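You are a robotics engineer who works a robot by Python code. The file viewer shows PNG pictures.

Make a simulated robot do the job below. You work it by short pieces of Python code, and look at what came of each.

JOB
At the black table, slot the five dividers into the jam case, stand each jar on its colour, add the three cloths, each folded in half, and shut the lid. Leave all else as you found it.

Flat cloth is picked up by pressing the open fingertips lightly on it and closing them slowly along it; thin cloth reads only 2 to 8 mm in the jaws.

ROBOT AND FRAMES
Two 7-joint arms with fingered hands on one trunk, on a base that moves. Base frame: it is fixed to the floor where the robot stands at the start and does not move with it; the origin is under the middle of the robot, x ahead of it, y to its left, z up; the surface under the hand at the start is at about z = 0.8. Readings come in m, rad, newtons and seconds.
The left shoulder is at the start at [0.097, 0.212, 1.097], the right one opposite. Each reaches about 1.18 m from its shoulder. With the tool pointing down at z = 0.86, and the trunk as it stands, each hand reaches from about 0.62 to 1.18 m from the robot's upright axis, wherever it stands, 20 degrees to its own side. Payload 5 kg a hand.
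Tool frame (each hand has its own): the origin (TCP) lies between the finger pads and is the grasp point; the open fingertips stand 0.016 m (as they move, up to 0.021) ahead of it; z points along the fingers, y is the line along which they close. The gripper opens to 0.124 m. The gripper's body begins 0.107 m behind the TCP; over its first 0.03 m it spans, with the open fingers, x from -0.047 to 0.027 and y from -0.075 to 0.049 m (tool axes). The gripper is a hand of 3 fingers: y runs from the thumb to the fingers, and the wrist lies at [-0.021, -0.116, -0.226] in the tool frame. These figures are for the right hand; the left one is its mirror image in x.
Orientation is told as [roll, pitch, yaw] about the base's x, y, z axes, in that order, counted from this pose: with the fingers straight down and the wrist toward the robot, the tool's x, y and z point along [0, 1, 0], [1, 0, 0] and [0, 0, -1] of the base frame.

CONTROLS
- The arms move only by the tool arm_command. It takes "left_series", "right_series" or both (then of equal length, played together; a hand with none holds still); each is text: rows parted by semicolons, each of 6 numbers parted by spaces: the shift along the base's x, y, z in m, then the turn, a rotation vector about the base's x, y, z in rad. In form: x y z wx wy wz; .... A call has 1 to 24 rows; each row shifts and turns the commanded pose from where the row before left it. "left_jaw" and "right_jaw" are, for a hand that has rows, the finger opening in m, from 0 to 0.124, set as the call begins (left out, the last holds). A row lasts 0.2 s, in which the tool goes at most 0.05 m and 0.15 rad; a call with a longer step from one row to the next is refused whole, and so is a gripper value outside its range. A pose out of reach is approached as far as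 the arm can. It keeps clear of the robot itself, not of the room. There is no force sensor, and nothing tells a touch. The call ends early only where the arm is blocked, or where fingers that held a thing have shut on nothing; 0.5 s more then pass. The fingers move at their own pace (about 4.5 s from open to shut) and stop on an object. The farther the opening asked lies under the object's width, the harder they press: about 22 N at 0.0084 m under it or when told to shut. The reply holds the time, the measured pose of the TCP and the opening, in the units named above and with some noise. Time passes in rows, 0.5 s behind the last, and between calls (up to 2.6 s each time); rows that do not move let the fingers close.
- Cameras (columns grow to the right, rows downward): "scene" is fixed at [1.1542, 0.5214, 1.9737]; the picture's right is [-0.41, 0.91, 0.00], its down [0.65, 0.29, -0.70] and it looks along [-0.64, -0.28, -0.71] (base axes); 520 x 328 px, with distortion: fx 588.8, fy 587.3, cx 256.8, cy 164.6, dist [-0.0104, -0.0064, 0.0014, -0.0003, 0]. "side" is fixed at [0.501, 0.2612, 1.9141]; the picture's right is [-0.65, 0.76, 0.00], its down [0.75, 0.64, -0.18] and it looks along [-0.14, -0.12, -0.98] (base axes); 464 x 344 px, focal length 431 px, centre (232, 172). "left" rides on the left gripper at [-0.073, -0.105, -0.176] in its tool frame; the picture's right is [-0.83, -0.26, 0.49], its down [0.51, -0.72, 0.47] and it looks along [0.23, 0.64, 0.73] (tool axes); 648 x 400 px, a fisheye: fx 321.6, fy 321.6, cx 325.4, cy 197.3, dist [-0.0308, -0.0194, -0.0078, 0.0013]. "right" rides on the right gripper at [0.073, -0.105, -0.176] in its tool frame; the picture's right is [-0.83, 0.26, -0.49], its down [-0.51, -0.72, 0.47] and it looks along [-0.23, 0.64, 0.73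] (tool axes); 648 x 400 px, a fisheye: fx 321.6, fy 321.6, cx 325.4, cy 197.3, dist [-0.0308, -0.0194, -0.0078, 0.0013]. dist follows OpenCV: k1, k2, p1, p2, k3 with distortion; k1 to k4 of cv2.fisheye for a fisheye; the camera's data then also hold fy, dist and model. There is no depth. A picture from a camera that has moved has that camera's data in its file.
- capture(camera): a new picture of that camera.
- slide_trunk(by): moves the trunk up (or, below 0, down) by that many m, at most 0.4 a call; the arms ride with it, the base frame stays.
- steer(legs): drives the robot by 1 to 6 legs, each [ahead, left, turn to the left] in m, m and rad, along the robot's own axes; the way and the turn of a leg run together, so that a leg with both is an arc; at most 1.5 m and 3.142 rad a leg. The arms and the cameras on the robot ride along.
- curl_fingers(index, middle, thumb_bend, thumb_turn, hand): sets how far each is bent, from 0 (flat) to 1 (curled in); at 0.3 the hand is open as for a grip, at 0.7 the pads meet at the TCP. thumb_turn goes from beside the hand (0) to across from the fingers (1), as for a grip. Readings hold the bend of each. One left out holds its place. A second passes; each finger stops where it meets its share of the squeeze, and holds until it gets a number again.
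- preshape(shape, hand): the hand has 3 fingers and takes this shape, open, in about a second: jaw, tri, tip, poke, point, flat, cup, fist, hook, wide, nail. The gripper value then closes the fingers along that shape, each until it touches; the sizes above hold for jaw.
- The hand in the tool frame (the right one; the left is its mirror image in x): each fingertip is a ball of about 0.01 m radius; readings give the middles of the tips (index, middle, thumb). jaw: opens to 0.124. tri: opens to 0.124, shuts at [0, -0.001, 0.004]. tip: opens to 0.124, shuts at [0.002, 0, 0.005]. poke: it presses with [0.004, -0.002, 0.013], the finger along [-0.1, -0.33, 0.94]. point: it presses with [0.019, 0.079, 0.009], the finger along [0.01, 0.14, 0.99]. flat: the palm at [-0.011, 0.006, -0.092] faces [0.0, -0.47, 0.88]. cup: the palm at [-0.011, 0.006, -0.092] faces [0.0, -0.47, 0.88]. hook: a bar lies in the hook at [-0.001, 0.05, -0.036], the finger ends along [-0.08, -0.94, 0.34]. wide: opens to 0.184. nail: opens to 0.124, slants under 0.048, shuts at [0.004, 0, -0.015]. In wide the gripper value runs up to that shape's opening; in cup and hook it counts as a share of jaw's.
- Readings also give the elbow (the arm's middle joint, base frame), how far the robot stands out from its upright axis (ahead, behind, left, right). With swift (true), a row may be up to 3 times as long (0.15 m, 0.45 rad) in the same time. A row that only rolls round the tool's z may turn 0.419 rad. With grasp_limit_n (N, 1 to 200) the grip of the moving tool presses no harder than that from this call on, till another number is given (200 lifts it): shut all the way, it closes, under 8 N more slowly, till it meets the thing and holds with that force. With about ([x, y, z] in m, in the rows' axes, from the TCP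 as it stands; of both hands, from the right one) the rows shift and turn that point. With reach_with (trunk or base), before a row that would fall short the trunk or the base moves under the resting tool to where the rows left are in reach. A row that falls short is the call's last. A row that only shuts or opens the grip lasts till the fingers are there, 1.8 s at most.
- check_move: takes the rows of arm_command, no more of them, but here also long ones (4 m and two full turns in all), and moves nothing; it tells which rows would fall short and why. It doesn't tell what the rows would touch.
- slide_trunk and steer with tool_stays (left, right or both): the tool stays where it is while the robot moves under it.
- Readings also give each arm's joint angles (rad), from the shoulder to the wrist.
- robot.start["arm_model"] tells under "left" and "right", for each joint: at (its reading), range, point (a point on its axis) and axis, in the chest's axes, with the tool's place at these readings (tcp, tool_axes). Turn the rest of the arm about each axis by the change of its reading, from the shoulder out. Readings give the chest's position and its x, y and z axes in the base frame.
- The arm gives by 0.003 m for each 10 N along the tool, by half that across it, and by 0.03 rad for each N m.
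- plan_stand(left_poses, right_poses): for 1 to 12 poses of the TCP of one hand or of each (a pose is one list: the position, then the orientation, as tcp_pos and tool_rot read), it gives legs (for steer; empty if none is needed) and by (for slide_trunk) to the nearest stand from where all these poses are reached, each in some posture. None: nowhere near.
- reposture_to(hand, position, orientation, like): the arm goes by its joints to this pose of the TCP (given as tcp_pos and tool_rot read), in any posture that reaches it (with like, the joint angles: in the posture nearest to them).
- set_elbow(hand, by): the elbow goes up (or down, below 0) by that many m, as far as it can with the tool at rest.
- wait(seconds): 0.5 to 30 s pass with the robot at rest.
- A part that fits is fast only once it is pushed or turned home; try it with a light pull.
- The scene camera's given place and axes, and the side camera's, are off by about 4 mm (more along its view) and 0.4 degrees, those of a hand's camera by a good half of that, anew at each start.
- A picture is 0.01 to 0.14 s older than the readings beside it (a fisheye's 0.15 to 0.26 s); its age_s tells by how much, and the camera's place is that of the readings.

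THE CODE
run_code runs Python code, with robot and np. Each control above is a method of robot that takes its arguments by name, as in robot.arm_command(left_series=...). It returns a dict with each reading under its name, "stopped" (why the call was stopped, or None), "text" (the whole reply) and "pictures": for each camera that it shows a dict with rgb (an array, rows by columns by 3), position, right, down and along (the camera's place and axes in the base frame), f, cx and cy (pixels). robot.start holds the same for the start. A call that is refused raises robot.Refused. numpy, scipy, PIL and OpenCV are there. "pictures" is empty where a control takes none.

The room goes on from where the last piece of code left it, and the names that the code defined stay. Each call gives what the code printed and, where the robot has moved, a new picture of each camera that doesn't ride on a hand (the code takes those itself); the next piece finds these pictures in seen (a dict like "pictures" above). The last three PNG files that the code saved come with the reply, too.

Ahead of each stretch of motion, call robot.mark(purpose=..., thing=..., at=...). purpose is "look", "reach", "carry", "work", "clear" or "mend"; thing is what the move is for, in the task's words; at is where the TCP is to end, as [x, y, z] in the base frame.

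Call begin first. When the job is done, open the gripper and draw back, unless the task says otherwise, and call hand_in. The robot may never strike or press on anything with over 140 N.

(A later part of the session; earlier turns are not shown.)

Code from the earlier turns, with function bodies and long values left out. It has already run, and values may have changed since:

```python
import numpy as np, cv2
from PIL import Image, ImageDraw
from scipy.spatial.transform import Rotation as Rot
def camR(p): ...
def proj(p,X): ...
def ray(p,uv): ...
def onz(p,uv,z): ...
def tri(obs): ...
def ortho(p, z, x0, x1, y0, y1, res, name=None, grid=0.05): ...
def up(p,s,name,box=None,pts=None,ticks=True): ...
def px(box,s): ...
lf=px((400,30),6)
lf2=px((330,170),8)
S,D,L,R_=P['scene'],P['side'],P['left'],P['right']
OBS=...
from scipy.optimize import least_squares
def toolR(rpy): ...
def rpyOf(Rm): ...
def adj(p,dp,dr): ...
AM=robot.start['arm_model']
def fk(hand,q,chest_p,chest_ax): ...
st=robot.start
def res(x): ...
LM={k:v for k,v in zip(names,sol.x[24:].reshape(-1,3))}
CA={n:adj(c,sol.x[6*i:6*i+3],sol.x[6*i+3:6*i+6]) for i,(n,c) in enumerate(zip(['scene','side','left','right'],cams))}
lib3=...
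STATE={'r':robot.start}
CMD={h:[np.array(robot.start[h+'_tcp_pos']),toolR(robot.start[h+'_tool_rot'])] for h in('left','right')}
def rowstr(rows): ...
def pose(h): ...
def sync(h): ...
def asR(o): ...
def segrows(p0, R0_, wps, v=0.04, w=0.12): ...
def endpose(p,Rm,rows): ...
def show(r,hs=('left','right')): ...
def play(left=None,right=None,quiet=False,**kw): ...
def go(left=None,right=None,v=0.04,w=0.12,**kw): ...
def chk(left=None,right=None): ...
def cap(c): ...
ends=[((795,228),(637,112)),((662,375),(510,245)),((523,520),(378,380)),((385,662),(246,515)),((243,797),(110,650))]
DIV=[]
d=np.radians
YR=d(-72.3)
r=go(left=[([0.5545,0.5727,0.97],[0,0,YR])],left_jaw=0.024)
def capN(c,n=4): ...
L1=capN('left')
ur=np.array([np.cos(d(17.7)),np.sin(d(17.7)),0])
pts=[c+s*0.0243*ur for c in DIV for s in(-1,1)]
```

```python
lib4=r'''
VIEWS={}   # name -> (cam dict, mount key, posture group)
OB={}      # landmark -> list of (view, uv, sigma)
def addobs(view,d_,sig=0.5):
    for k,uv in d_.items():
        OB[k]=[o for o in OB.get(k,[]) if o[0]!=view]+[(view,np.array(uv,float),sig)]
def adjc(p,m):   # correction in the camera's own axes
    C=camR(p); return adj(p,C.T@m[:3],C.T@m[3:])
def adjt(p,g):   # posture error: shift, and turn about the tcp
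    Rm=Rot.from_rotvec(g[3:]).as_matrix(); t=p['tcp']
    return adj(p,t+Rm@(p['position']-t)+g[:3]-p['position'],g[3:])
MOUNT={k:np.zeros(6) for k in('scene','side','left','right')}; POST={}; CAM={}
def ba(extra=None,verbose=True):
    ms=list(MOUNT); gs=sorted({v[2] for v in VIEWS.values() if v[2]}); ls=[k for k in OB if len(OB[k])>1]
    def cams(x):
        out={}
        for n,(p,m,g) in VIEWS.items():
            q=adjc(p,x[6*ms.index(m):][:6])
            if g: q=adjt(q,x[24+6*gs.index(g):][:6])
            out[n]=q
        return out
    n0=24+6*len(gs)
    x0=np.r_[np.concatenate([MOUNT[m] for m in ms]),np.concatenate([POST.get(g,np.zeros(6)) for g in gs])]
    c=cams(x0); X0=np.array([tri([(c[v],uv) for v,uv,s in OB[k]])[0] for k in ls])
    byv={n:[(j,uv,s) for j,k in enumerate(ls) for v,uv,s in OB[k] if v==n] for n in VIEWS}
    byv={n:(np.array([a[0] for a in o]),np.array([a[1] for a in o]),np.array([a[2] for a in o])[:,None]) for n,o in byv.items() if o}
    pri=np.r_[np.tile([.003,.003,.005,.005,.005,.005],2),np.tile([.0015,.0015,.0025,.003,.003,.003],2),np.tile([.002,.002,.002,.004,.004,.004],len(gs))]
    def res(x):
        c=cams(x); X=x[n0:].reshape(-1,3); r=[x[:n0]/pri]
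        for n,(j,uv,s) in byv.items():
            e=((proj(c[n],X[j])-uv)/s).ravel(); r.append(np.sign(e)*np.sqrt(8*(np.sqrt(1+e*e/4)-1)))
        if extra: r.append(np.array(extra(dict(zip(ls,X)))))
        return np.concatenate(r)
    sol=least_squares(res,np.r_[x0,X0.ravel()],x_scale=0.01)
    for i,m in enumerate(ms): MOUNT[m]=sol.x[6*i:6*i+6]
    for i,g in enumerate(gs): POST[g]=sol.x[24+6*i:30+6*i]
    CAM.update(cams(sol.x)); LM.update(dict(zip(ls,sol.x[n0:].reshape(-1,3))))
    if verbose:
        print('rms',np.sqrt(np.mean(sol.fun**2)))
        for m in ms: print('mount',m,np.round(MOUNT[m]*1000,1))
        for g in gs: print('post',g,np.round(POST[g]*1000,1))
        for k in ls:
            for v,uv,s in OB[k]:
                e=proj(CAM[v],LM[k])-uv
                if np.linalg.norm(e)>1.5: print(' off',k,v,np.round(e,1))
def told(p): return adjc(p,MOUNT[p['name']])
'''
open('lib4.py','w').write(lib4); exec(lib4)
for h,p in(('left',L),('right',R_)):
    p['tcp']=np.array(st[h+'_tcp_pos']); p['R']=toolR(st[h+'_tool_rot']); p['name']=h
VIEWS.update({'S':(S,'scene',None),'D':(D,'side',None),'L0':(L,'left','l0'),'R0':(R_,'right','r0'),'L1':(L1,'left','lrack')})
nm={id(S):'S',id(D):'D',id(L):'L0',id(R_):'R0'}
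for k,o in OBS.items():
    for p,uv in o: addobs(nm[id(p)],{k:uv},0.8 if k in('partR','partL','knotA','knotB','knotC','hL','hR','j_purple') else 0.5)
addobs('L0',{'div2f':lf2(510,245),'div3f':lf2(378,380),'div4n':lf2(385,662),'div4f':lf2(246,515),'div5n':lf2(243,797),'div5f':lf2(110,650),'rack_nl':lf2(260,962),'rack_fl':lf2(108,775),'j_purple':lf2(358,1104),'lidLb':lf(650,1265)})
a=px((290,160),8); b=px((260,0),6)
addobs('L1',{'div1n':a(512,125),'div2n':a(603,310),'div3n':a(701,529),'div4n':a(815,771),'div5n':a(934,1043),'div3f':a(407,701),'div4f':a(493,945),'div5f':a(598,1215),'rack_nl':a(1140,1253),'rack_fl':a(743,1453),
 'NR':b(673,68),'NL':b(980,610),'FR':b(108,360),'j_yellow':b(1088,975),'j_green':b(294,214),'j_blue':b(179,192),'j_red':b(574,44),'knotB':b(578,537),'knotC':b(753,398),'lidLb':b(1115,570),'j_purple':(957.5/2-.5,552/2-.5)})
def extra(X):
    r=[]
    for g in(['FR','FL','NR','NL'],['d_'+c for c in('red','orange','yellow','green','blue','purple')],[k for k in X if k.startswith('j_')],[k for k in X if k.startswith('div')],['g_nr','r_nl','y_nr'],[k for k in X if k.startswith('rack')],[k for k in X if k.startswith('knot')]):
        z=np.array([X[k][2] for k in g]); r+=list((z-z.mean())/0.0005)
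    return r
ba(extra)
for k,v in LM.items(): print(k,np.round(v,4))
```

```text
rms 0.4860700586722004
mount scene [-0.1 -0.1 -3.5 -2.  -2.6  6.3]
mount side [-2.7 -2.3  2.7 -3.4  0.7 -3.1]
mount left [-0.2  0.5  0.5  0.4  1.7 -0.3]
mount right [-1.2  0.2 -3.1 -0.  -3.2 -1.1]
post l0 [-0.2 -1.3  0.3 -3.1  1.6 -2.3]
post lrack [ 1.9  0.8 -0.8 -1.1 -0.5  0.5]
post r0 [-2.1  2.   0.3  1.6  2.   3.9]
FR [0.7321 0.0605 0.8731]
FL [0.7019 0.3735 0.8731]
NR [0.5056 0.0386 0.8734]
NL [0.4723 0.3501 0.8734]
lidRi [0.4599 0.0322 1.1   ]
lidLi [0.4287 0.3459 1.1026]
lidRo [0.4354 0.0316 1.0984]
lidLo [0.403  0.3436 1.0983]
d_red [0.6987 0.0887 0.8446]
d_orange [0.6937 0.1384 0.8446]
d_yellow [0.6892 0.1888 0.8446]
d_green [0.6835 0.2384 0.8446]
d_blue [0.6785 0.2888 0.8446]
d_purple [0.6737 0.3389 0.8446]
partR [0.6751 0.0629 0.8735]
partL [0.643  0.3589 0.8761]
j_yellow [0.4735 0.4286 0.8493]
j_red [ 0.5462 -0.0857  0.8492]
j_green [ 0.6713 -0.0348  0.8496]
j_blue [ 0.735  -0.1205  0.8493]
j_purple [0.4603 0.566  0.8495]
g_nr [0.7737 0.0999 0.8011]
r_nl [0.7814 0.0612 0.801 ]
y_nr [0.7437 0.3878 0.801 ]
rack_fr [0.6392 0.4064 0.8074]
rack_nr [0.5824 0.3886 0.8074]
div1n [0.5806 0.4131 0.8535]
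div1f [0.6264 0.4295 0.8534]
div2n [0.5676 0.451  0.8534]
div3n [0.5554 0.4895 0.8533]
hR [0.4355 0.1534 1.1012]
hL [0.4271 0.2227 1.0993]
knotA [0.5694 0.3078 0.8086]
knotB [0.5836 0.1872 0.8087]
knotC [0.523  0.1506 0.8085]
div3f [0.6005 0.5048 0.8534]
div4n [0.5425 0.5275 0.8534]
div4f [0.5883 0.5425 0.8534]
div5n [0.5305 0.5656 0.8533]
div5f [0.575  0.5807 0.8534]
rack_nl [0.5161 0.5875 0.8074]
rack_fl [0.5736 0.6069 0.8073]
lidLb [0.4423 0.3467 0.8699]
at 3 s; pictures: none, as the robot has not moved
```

```python
YR=d(-71.6)
r=go(left=[([0.5495,0.5718,0.878],[0,0,YR])],v=0.035)
L2=capN('left'); T=told(L2)
def tips(h): 
    p,Rm=pose(h); return [p+Rm@np.array(t) for t in STATE['r'][h+'_fingertips']]
up(T,8,'a.png',(270,170,450,340),pts=tips('left')+[LM[k]-POST['lrack'][:3] for k in('div5n','div5f','div4n','div4f','div3n','rack_nl','rack_fl')])
```

```text
t 3.9 stopped None
left [0.5494, 0.5714, 0.8784] [0.0, -0.002, -1.25] gap 0.0241 elbow [0.09, 0.6909, 1.083] q [-0.583, 1.477, 1.251, 1.749, 2.145, -1.37, -1.21]
  err [-0.1 -0.4  0.4] [-0.002 -0.001 -0.   ]
at 4 s; pictures: scene, side, a.png
```

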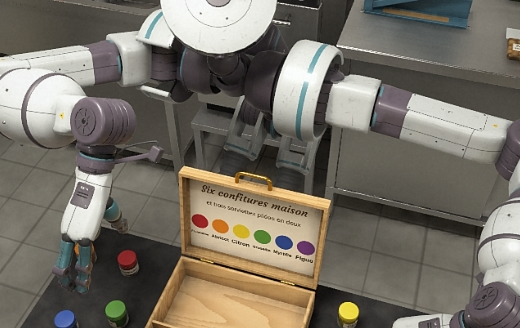

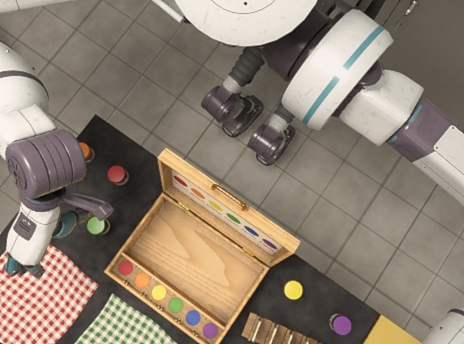

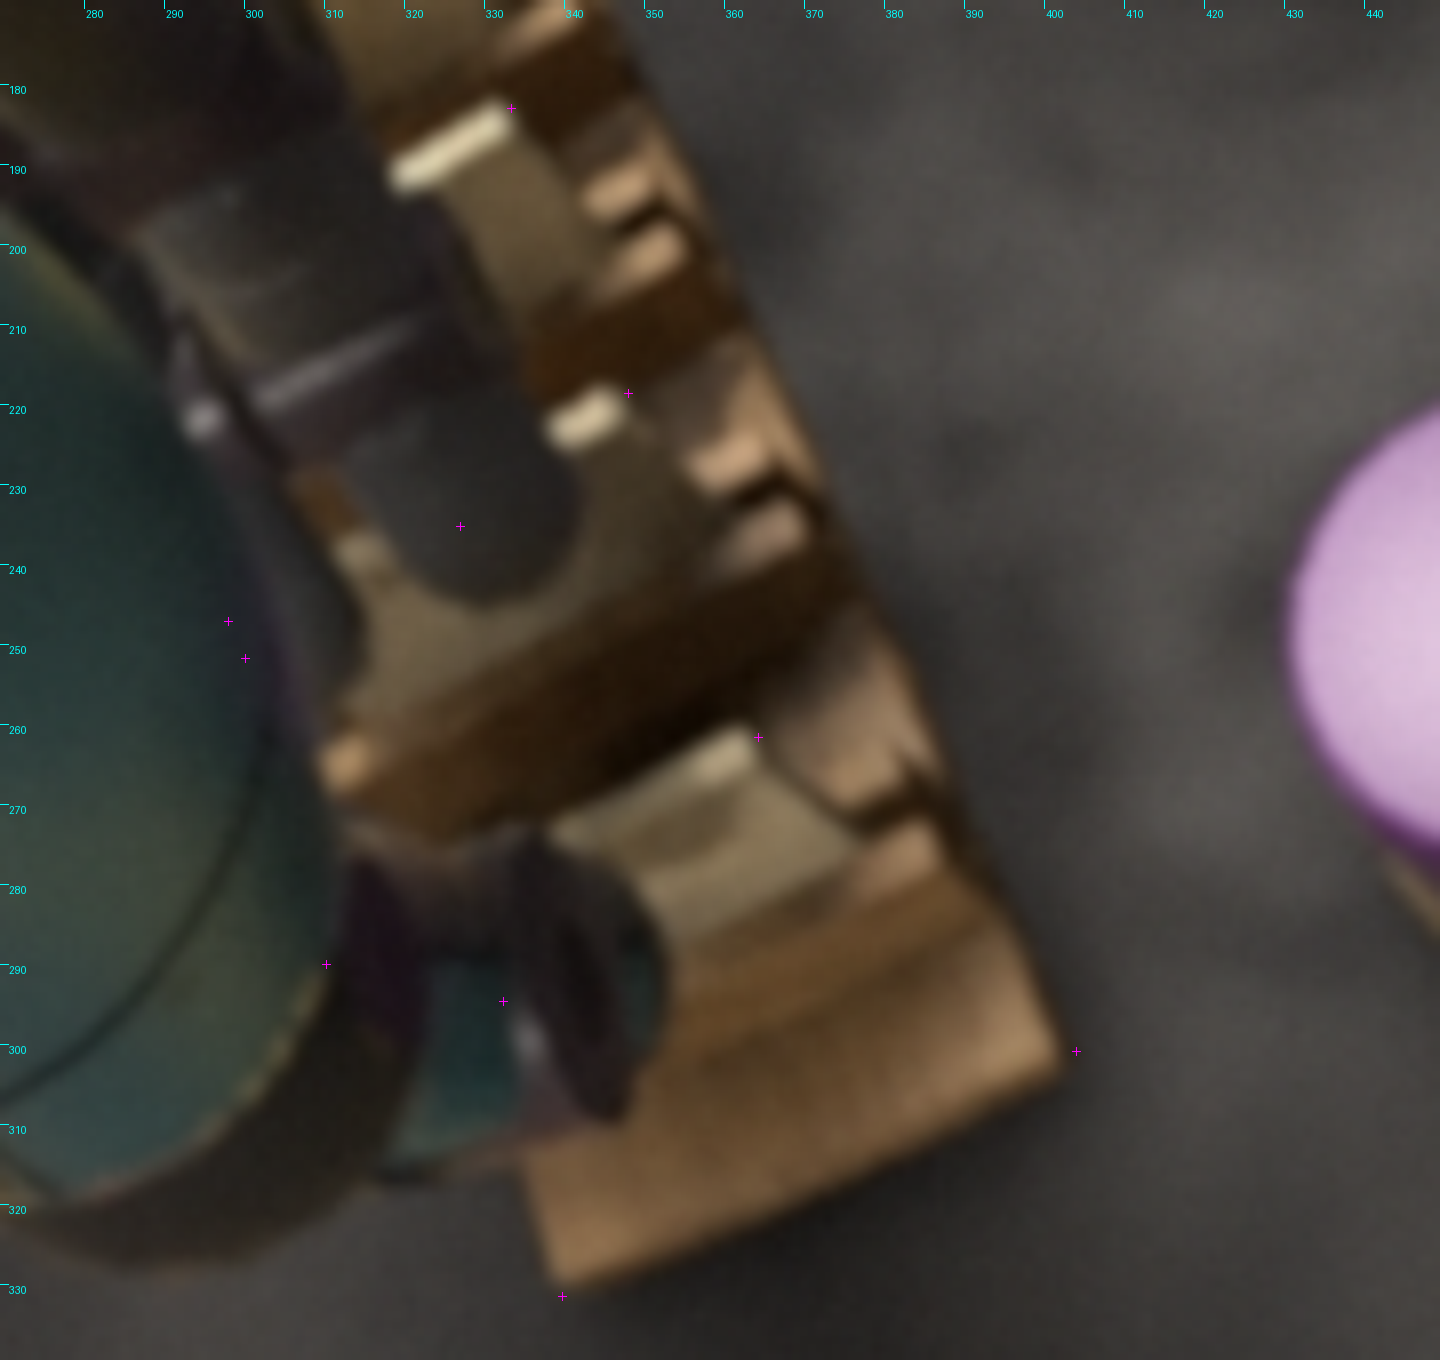

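```python
a=px((270,170),8)
VIEWS['L2']=(L2,'left','lrack')
addobs('L2',{'div3n':a(504,116),'div4n':a(615,402),'div5n':a(748,743),'rack_nl':a(1068,1068),'rack_fl':a(553,1290)})
ba(extra)
c5=(LM['div5n']+LM['div5f'])/2-POST['lrack'][:3]; print(c5)
r=go(left=[([0.5500,0.5722,0.848],None)],v=0.015)
r=play(left=[np.zeros(6)],left_jaw=0.0); print(r['left_fingertips'])
L3=capN('left'); T=told(L3)
up(T,8,'a.png',(270,170,450,340),pts=tips('left')+[LM[k]-POST['lrack'][:3] for k in('div5n','div5f','div4n','div4f','div3n','rack_nl','rack_fl')])
```

```text
rms 0.5230331644635345
mount scene [-0.2 -0.1 -3.2 -2.3 -2.3  6.3]
mount side [-2.6 -2.2  2.9 -4.   0.7 -3. ]
mount left [-0.   0.2  0.4  0.3  0.1  1.1]
mount right [-1.2  0.1 -3.1  0.2 -3.3 -0.8]
post l0 [ 0.2 -1.2  0.  -4.4  0.9 -2.8]
post lrack [ 1.4  0.5 -0.5  0.6 -5.4  1. ]
post r0 [-1.9  2.2  0.3  1.9  1.7  3.6]
[0.55167633 0.57260803 0.85501557]
t 5.0 stopped None
left [0.5508, 0.5705, 0.8575] [0.014, -0.021, -1.248] gap 0.0241 elbow [0.0881, 0.691, 1.081] q [-0.592, 1.471, 1.208, 1.744, 2.161, -1.318, -1.255]
  err [ 0.8 -1.7  9.5] [-0.015 -0.02   0.002]
t 6.5 stopped None
left [0.5497, 0.5718, 0.8488] [0.002, -0.007, -1.248] gap 0.0015 elbow [0.0898, 0.6911, 1.0808] q [-0.599, 1.475, 1.201, 1.744, 2.149, -1.316, -1.25]
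  err [-0.3 -0.4  0.8] [-0.006 -0.004  0.002]
[[-0.0084, 0.0054, 0.0054], [0.0156, 0.0068, 0.0029], [0.0, -0.0126, 0.0034]]
at 6 s; pictures: scene, side, a.png
```

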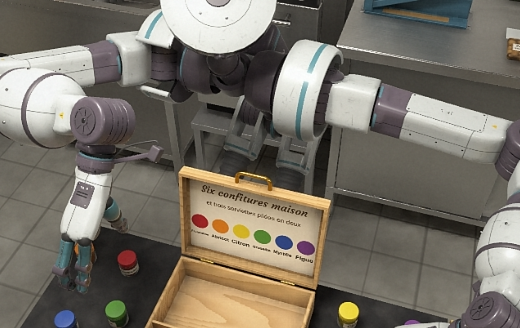

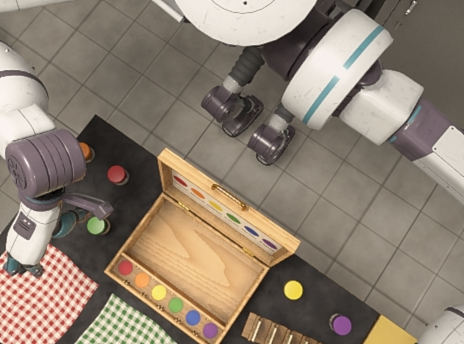

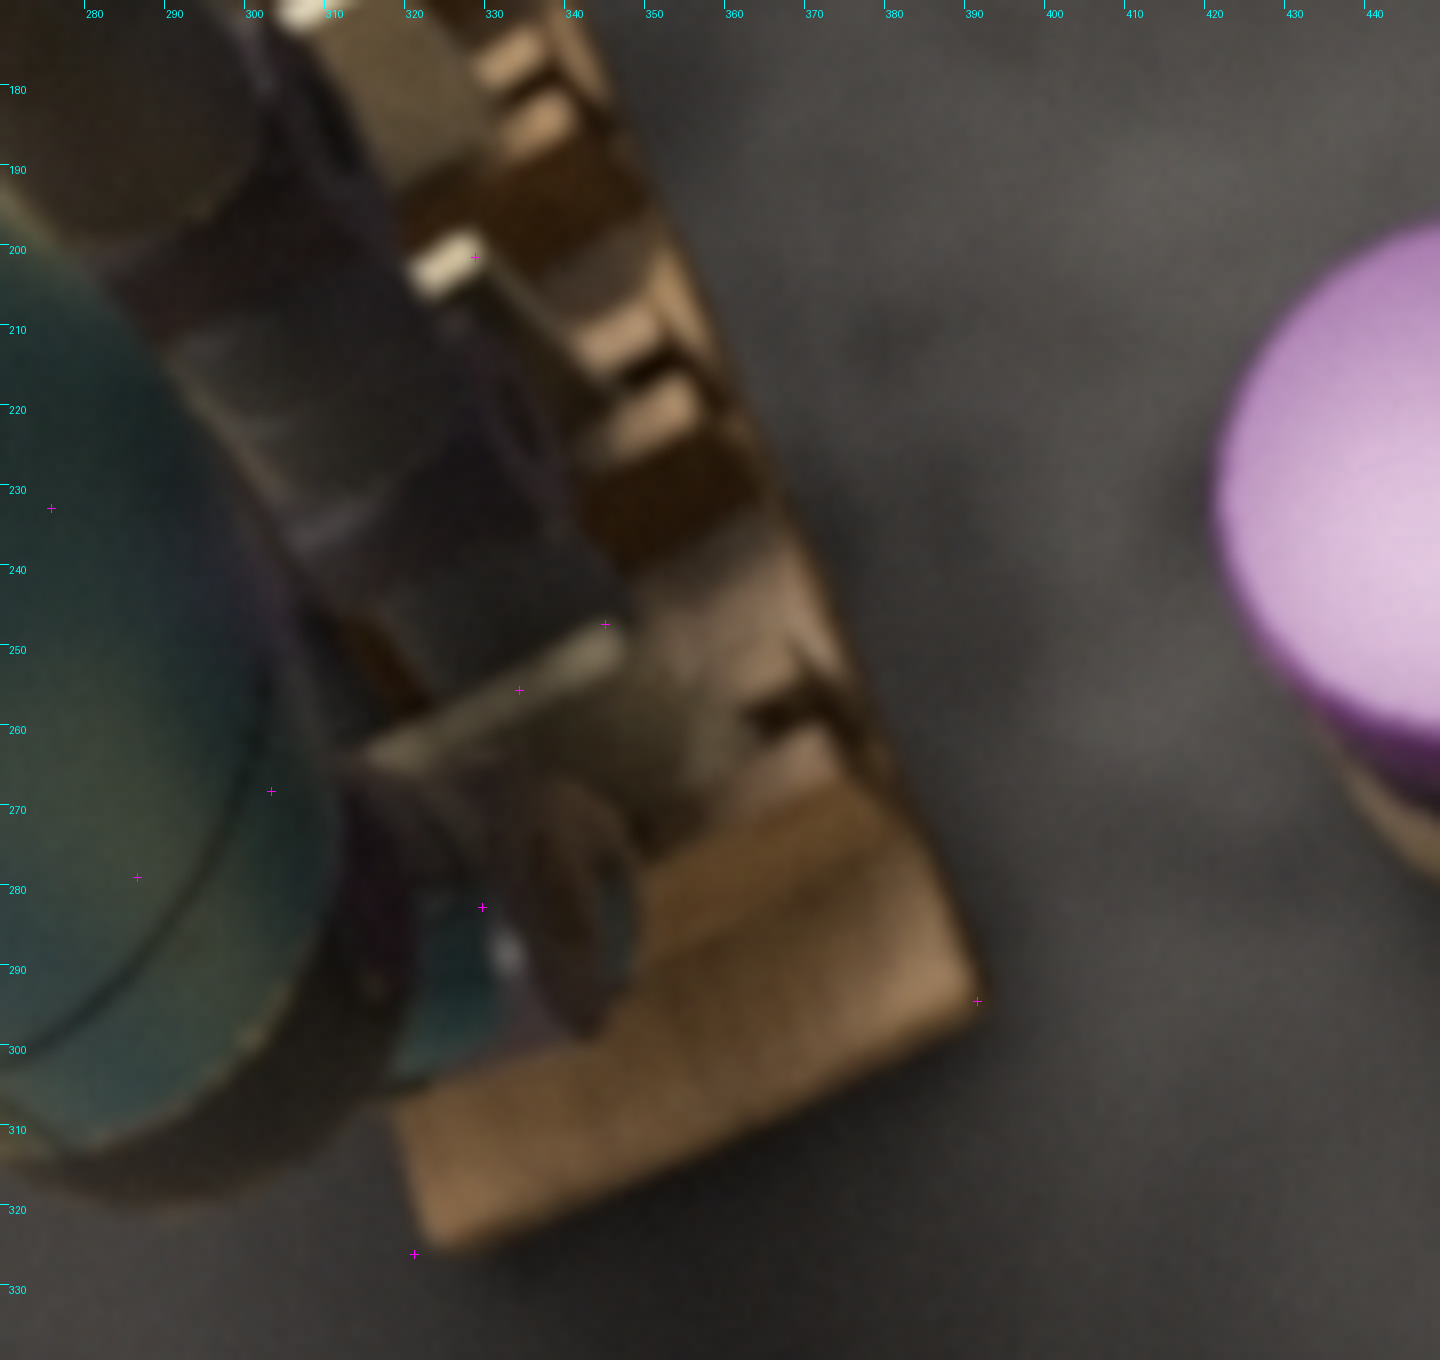

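```python
lib5=r'''
CY=np.radians(5.7); UX=np.array([np.cos(CY),np.sin(CY),0]); UY=np.array([-np.sin(CY),np.cos(CY),0]); UZ=np.array([0,0,1.])
CO=np.array([0.6862,0.2138,0])
def cw(a,b,z): return CO+a*UX+b*UY+z*UZ
def wc(X): X=np.array(X)-CO; return np.array([X@UX,X@UY,X[2]])
def ik(h,q,p,Rm,cp,ca,it=30):
    q=np.array(q,float); lim=np.array(AM[h]['range'])
    for i in range(it):
        t,Rc,pts,axs=fk(h,q,cp,ca); e=np.r_[p-t,0.3*Rot.from_matrix(Rm@Rc.T).as_rotvec()]
        if np.linalg.norm(e)<1e-4: break
        J=np.r_[np.cross(axs,t-pts).T,0.3*axs.T]; W=np.ones(7)
        for k in range(3):
            dq=W*((J*W).T@np.linalg.solve((J*W)@(J*W).T+1e-4*np.eye(6),e))
            bad=(q+dq<lim[:,0]+.03)|(q+dq>lim[:,1]-.03)
            if not (bad&(W>0)).any(): break
            W[bad]=0
        q=q+dq*min(1,0.3/np.abs(dq).max())
    return q,np.linalg.norm(e)
def lidpts():
    A=[cw(-0.2,b,0.873) for b in(-0.157,0.157)]; out=[]
    for s in np.linspace(0,1,12):
        for t in np.linspace(0,1,17):
            for k in(0,-0.026):
                out.append(cw(-0.2-0.043*s+k,-0.157+0.314*t,0.873+0.228*s))
    for b in(-0.04,0,0.04): out.append(cw(-0.26,b,1.128))
    return np.array(out)
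LID=lidpts()
def segd(a,b,Pp):
    v=b-a; t=np.clip((Pp-a)@v/(v@v),0,1); return np.linalg.norm(Pp-a-t[:,None]*v,axis=1).min()
def clear(h,q,cp,ca):
    t,Rc,pts,axs=fk(h,q,cp,ca); sx=1 if h=='right' else -1
    camp=t+Rc@np.array([0.073*sx,-0.105,-0.176]); mid=pts[3]+0.6*(pts[5]-pts[3])
    return dict(up=segd(pts[1],pts[3],LID)-0.06,fore=min(segd(pts[3],mid,LID)-0.08,segd(mid,pts[5],LID)-0.06),wr=segd(pts[5],pts[6],LID)-0.06,cam=segd(camp,pts[6],LID)-0.02,hand=min(segd(pts[6],t+Rc@np.array([0,0,-0.09]),LID)-0.045,segd(t+Rc@np.array([0,-0.07,-0.1]),t+Rc@np.array([0,-0.05,-0.03]),LID)-0.02)),pts
def sim(h,wps,q=None,cp=None,ca=None,start=None):
    r=STATE['r']; q=r[h+'_joint angles'] if q is None else q; cp=r['chest position'] if cp is None else cp; ca=r['chest axes'] if ca is None else ca
    p,Rm=CMD[h] if start is None else start
    for w in wps:
        mn={}
        for row in segrows(p,Rm,[w[:2]]):
            p,Rm=endpose(p,Rm,[row]); q,e=ik(h,q,p,Rm,cp,ca); c,pts=clear(h,q,cp,ca)
            mn={k:min(v,mn.get(k,9)) for k,v in c.items()}
        print(np.round(p,3),'e%.3f'%e,'elb',np.round(pts[3],2),'q',np.round(q,2),' '.join('%s %.3f'%kv for kv in mn.items()))
    return q
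def corth(p,z,a0,a1,b0,b1,res,name=None,grid=0.01,lab=5):
    As=np.arange(a1,a0,-res); Bs=np.arange(b1,b0,-res); A,B=np.meshgrid(As,Bs,indexing='ij')
    X=CO+A[...,None]*UX+B[...,None]*UY+z*UZ; uv=proj(p,X).astype(np.float32)
    im=cv2.remap(p['rgb'],uv[...,0],uv[...,1],cv2.INTER_CUBIC); I=Image.fromarray(im); dd=ImageDraw.Draw(I,'RGBA')
    if grid:
        for k in range(int(np.ceil(a0/grid)),int(np.floor(a1/grid))+1):
            r=(a1-k*grid)/res; dd.line([(0,r),(I.width if k%lab==0 else 12,r)],fill=(0,255,255,90)); dd.text((2,r),'%d'%round(k*grid*1000),fill=(0,255,255,255))
        for k in range(int(np.ceil(b0/grid)),int(np.floor(b1/grid))+1):
            c=(b1-k*grid)/res; dd.line([(c,0),(c,I.height if k%lab==0 else 12)],fill=(0,255,255,90)); dd.text((c+2,2),'%d'%round(k*grid*1000),fill=(0,255,255,255))
    if name: I.save(name)
    return I
def stack(ims,name,horiz=False):
    if horiz:
        I=Image.new('RGB',(sum(i.width for i in ims),max(i.height for i in ims))); x=0
        for i in ims: I.paste(i,(x,0)); x+=i.width
    else:
        I=Image.new('RGB',(max(i.width for i in ims),sum(i.height for i in ims))); y=0
        for i in ims: I.paste(i,(0,y)); y+=i.height
    I.save(name)
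'''
open('lib5.py','w').write(lib5); exec(lib5)
sim('left',[([0.5545,0.5727,0.97],[0,0,d(-72.3)])],q=st['left_joint angles'],start=(np.array(st['left_tcp_pos']),toolR(st['left_tool_rot'])))
YS=CY-np.pi/2
sim('left',[([0.55,0.572,0.94],None),(cw(0,-0.1,0.94),[0,0,YS]),(cw(0,-0.1,0.885),None)])
for k in('FR','FL','NR','NL','partR','partL','lidRi','lidLi','lidRo','lidLo','hR','hL'): print(k,np.round(wc(LM[k]),4))
Rr=capN('right',8); Dd=capN('side',8)
CR=dict(CAM['R0']); CR['rgb']=Rr['rgb']; CD=dict(CAM['D']); CD['rgb']=Dd['rgb']
stack([corth(CR,0.873,-0.045,0.045,-0.165,0.165,0.0002),corth(CD,0.873,-0.045,0.045,-0.165,0.165,0.0002),corth(CR,0.8446,-0.045,0.045,-0.165,0.165,0.0002)],'a.png')
```

```text
[0.554 0.573 0.97 ] e0.000 elb [0.11 0.69 1.09] q [-0.51  1.52  1.36  1.71  2.17 -1.53 -1.12] up 0.243 fore 0.265 wr 0.227 cam 0.213 hand 0.153
[0.55  0.572 0.94 ] e0.000 elb [0.1  0.69 1.09] q [-0.52  1.49  1.31  1.73  2.15 -1.48 -1.14] up 0.246 fore 0.269 wr 0.268 cam 0.282 hand 0.198
[0.696 0.114 0.94 ] e0.000 elb [0.41 0.56 1.19] q [-0.62  2.25  1.29  1.85  2.15 -0.96 -0.69] up 0.091 fore 0.073 wr 0.155 cam 0.106 hand 0.123
[0.696 0.114 0.885] e0.000 elb [0.42 0.56 1.17] q [-0.69  2.25  1.26  1.86  2.11 -0.89 -0.71] up 0.084 fore 0.061 wr 0.193 cam 0.140 hand 0.170
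FR [ 0.0307 -0.1566  0.8735]
FL [0.032  0.1576 0.8735]
NR [-0.1966 -0.1557  0.8737]
NL [-0.1989  0.1573  0.8737]
partR [-0.0257 -0.1485  0.874 ]
partL [-0.0281  0.1489  0.8768]
lidRi [-0.2429 -0.1577  1.1001]
lidLi [-0.2427  0.1573  1.1028]
lidRo [-0.2672 -0.1559  1.0985]
lidLo [-0.2685  0.1575  1.0985]
hR [-0.2551 -0.0348  1.1013]
hL [-0.2566  0.035   1.0994]
at 6 s; pictures: a.png
```

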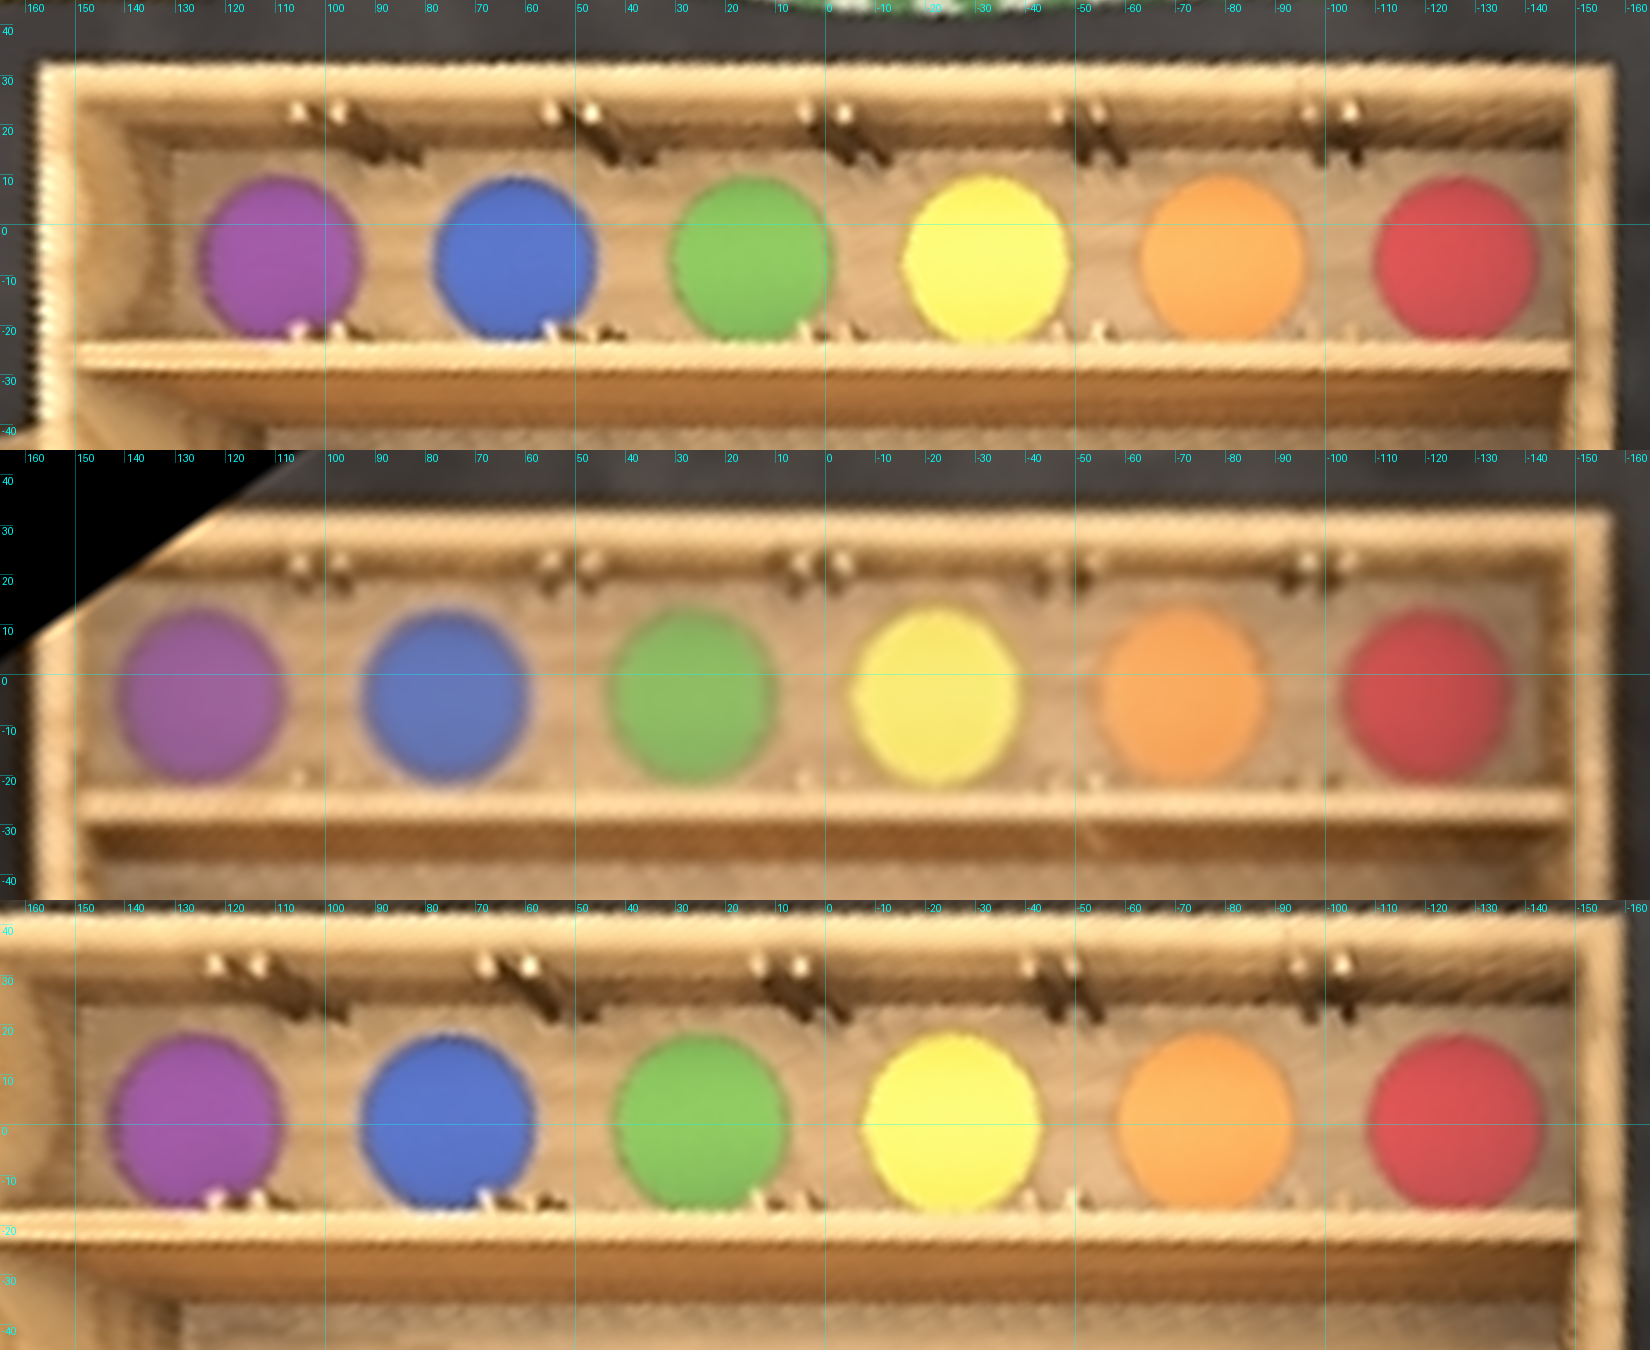

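```python
SL=[-0.1007,-0.0503,0.0002,0.0507,0.1012]
robot.mark(purpose='carry',thing='first divider',at=list(cw(0,SL[0],0.886)))
r=go(left=[([0.55,0.5722,0.875],None,0.014),([0.555,0.565,0.925],None)])
L4=capN('left'); T=told(L4); print(r['left_fingertips'])
up(T,8,'a.png',(270,170,450,340),pts=tips('left'))
```

```text
t 7.8 stopped None
left [0.5543, 0.5641, 0.9257] [0.002, 0.0, -1.249] gap 0.0007 elbow [0.0989, 0.691, 1.0871] q [-0.497, 1.494, 1.264, 1.749, 2.149, -1.44, -1.14]
  err [-0.7 -0.9  0.7] [ 0.001 -0.002  0.001]
[[-0.0041, 0.0053, 0.0054], [0.0155, 0.0061, 0.0033], [0.0026, -0.0126, 0.0025]]
at 8 s; pictures: scene, side, a.png
```

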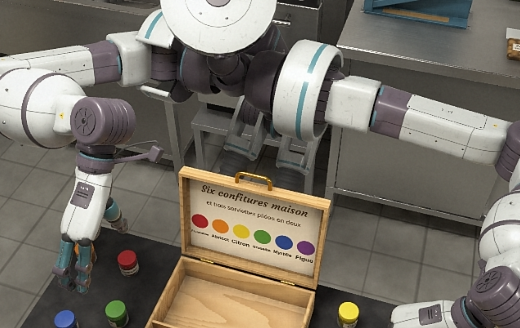

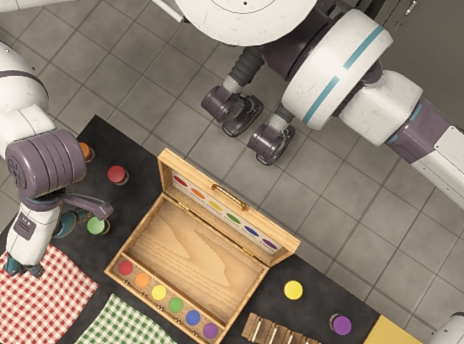

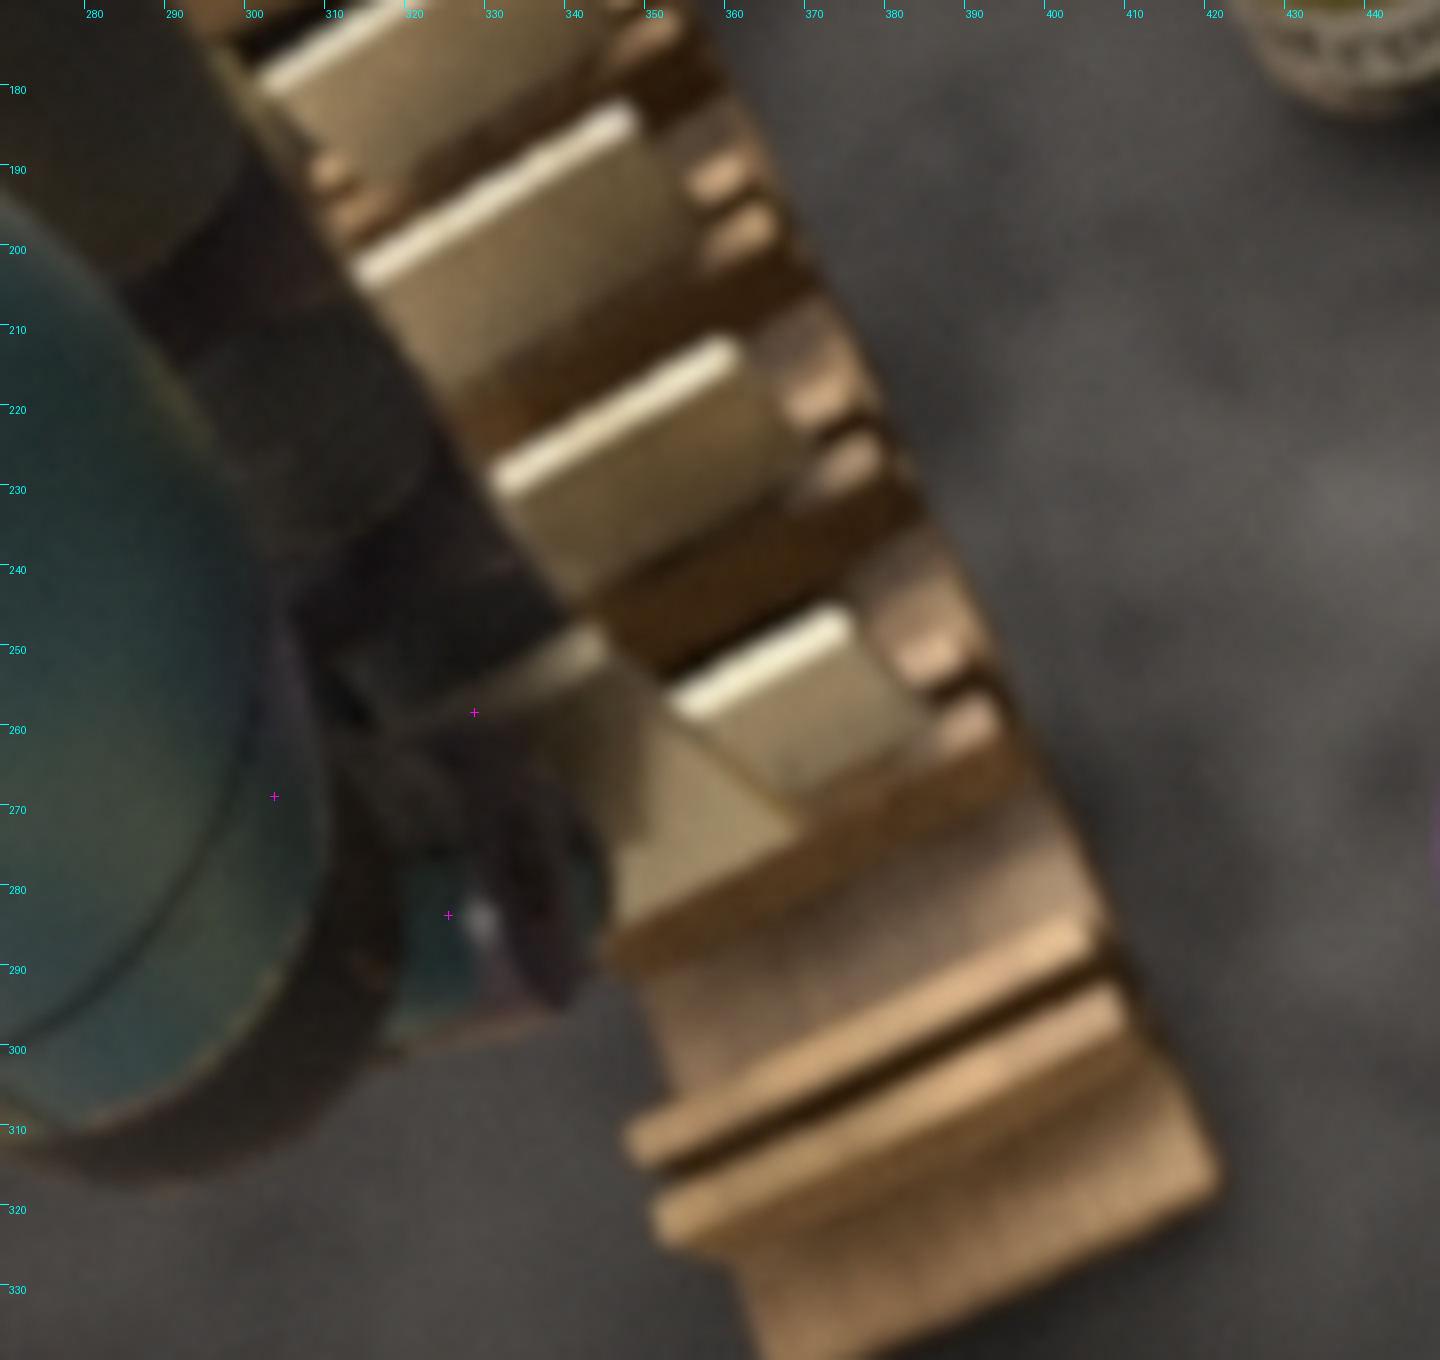

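```python
r=go(left=[(cw(-0.035,0.17,0.95),[0,0,d(-78)]),(cw(-0.002,-0.06,0.95),[0,0,YS]),(cw(-0.002,SL[0]-0.003,0.932),None,0.025)],v=0.045)
print(r['left_fingertips'],r['chest position'],r['right_tcp_pos'],r['right_tool_rot'])
L5=capN('left'); T=told(L5); R5=capN('right')
ribs=[cw(a_,b_+s,0.873) for b_ in SL for s in(-.004,.004) for a_ in(-0.0215,0.0225)]
up(T,8,'a.png',(270,170,450,340),pts=ribs)
CR=adjt(told(R5),POST['r0']); up(CR,8,'b.png',(60,160,240,320),pts=ribs); up(T,2,'c.png')
```

```text
t 11.0 stopped None
left [0.6943, 0.1102, 0.9318] [-0.003, -0.002, -1.473] gap 0.0004 elbow [0.4141, 0.56, 1.189] q [-0.637, 2.257, 1.29, 1.852, 2.145, -0.949, -0.684]
  err [-0.2 -0.2 -0.2] [-0.002  0.003 -0.002]
[[-0.0093, 0.0044, 0.0047], [0.0145, 0.0089, 0.0051], [0.0026, -0.0119, 0.002]] [0.0805, 0.0004, 1.1091] [0.6971, 0.0001, 1.0941] [0.0, 0.004, -0.009]
at 11 s; pictures: scene, side, a.png, b.png, c.png
```

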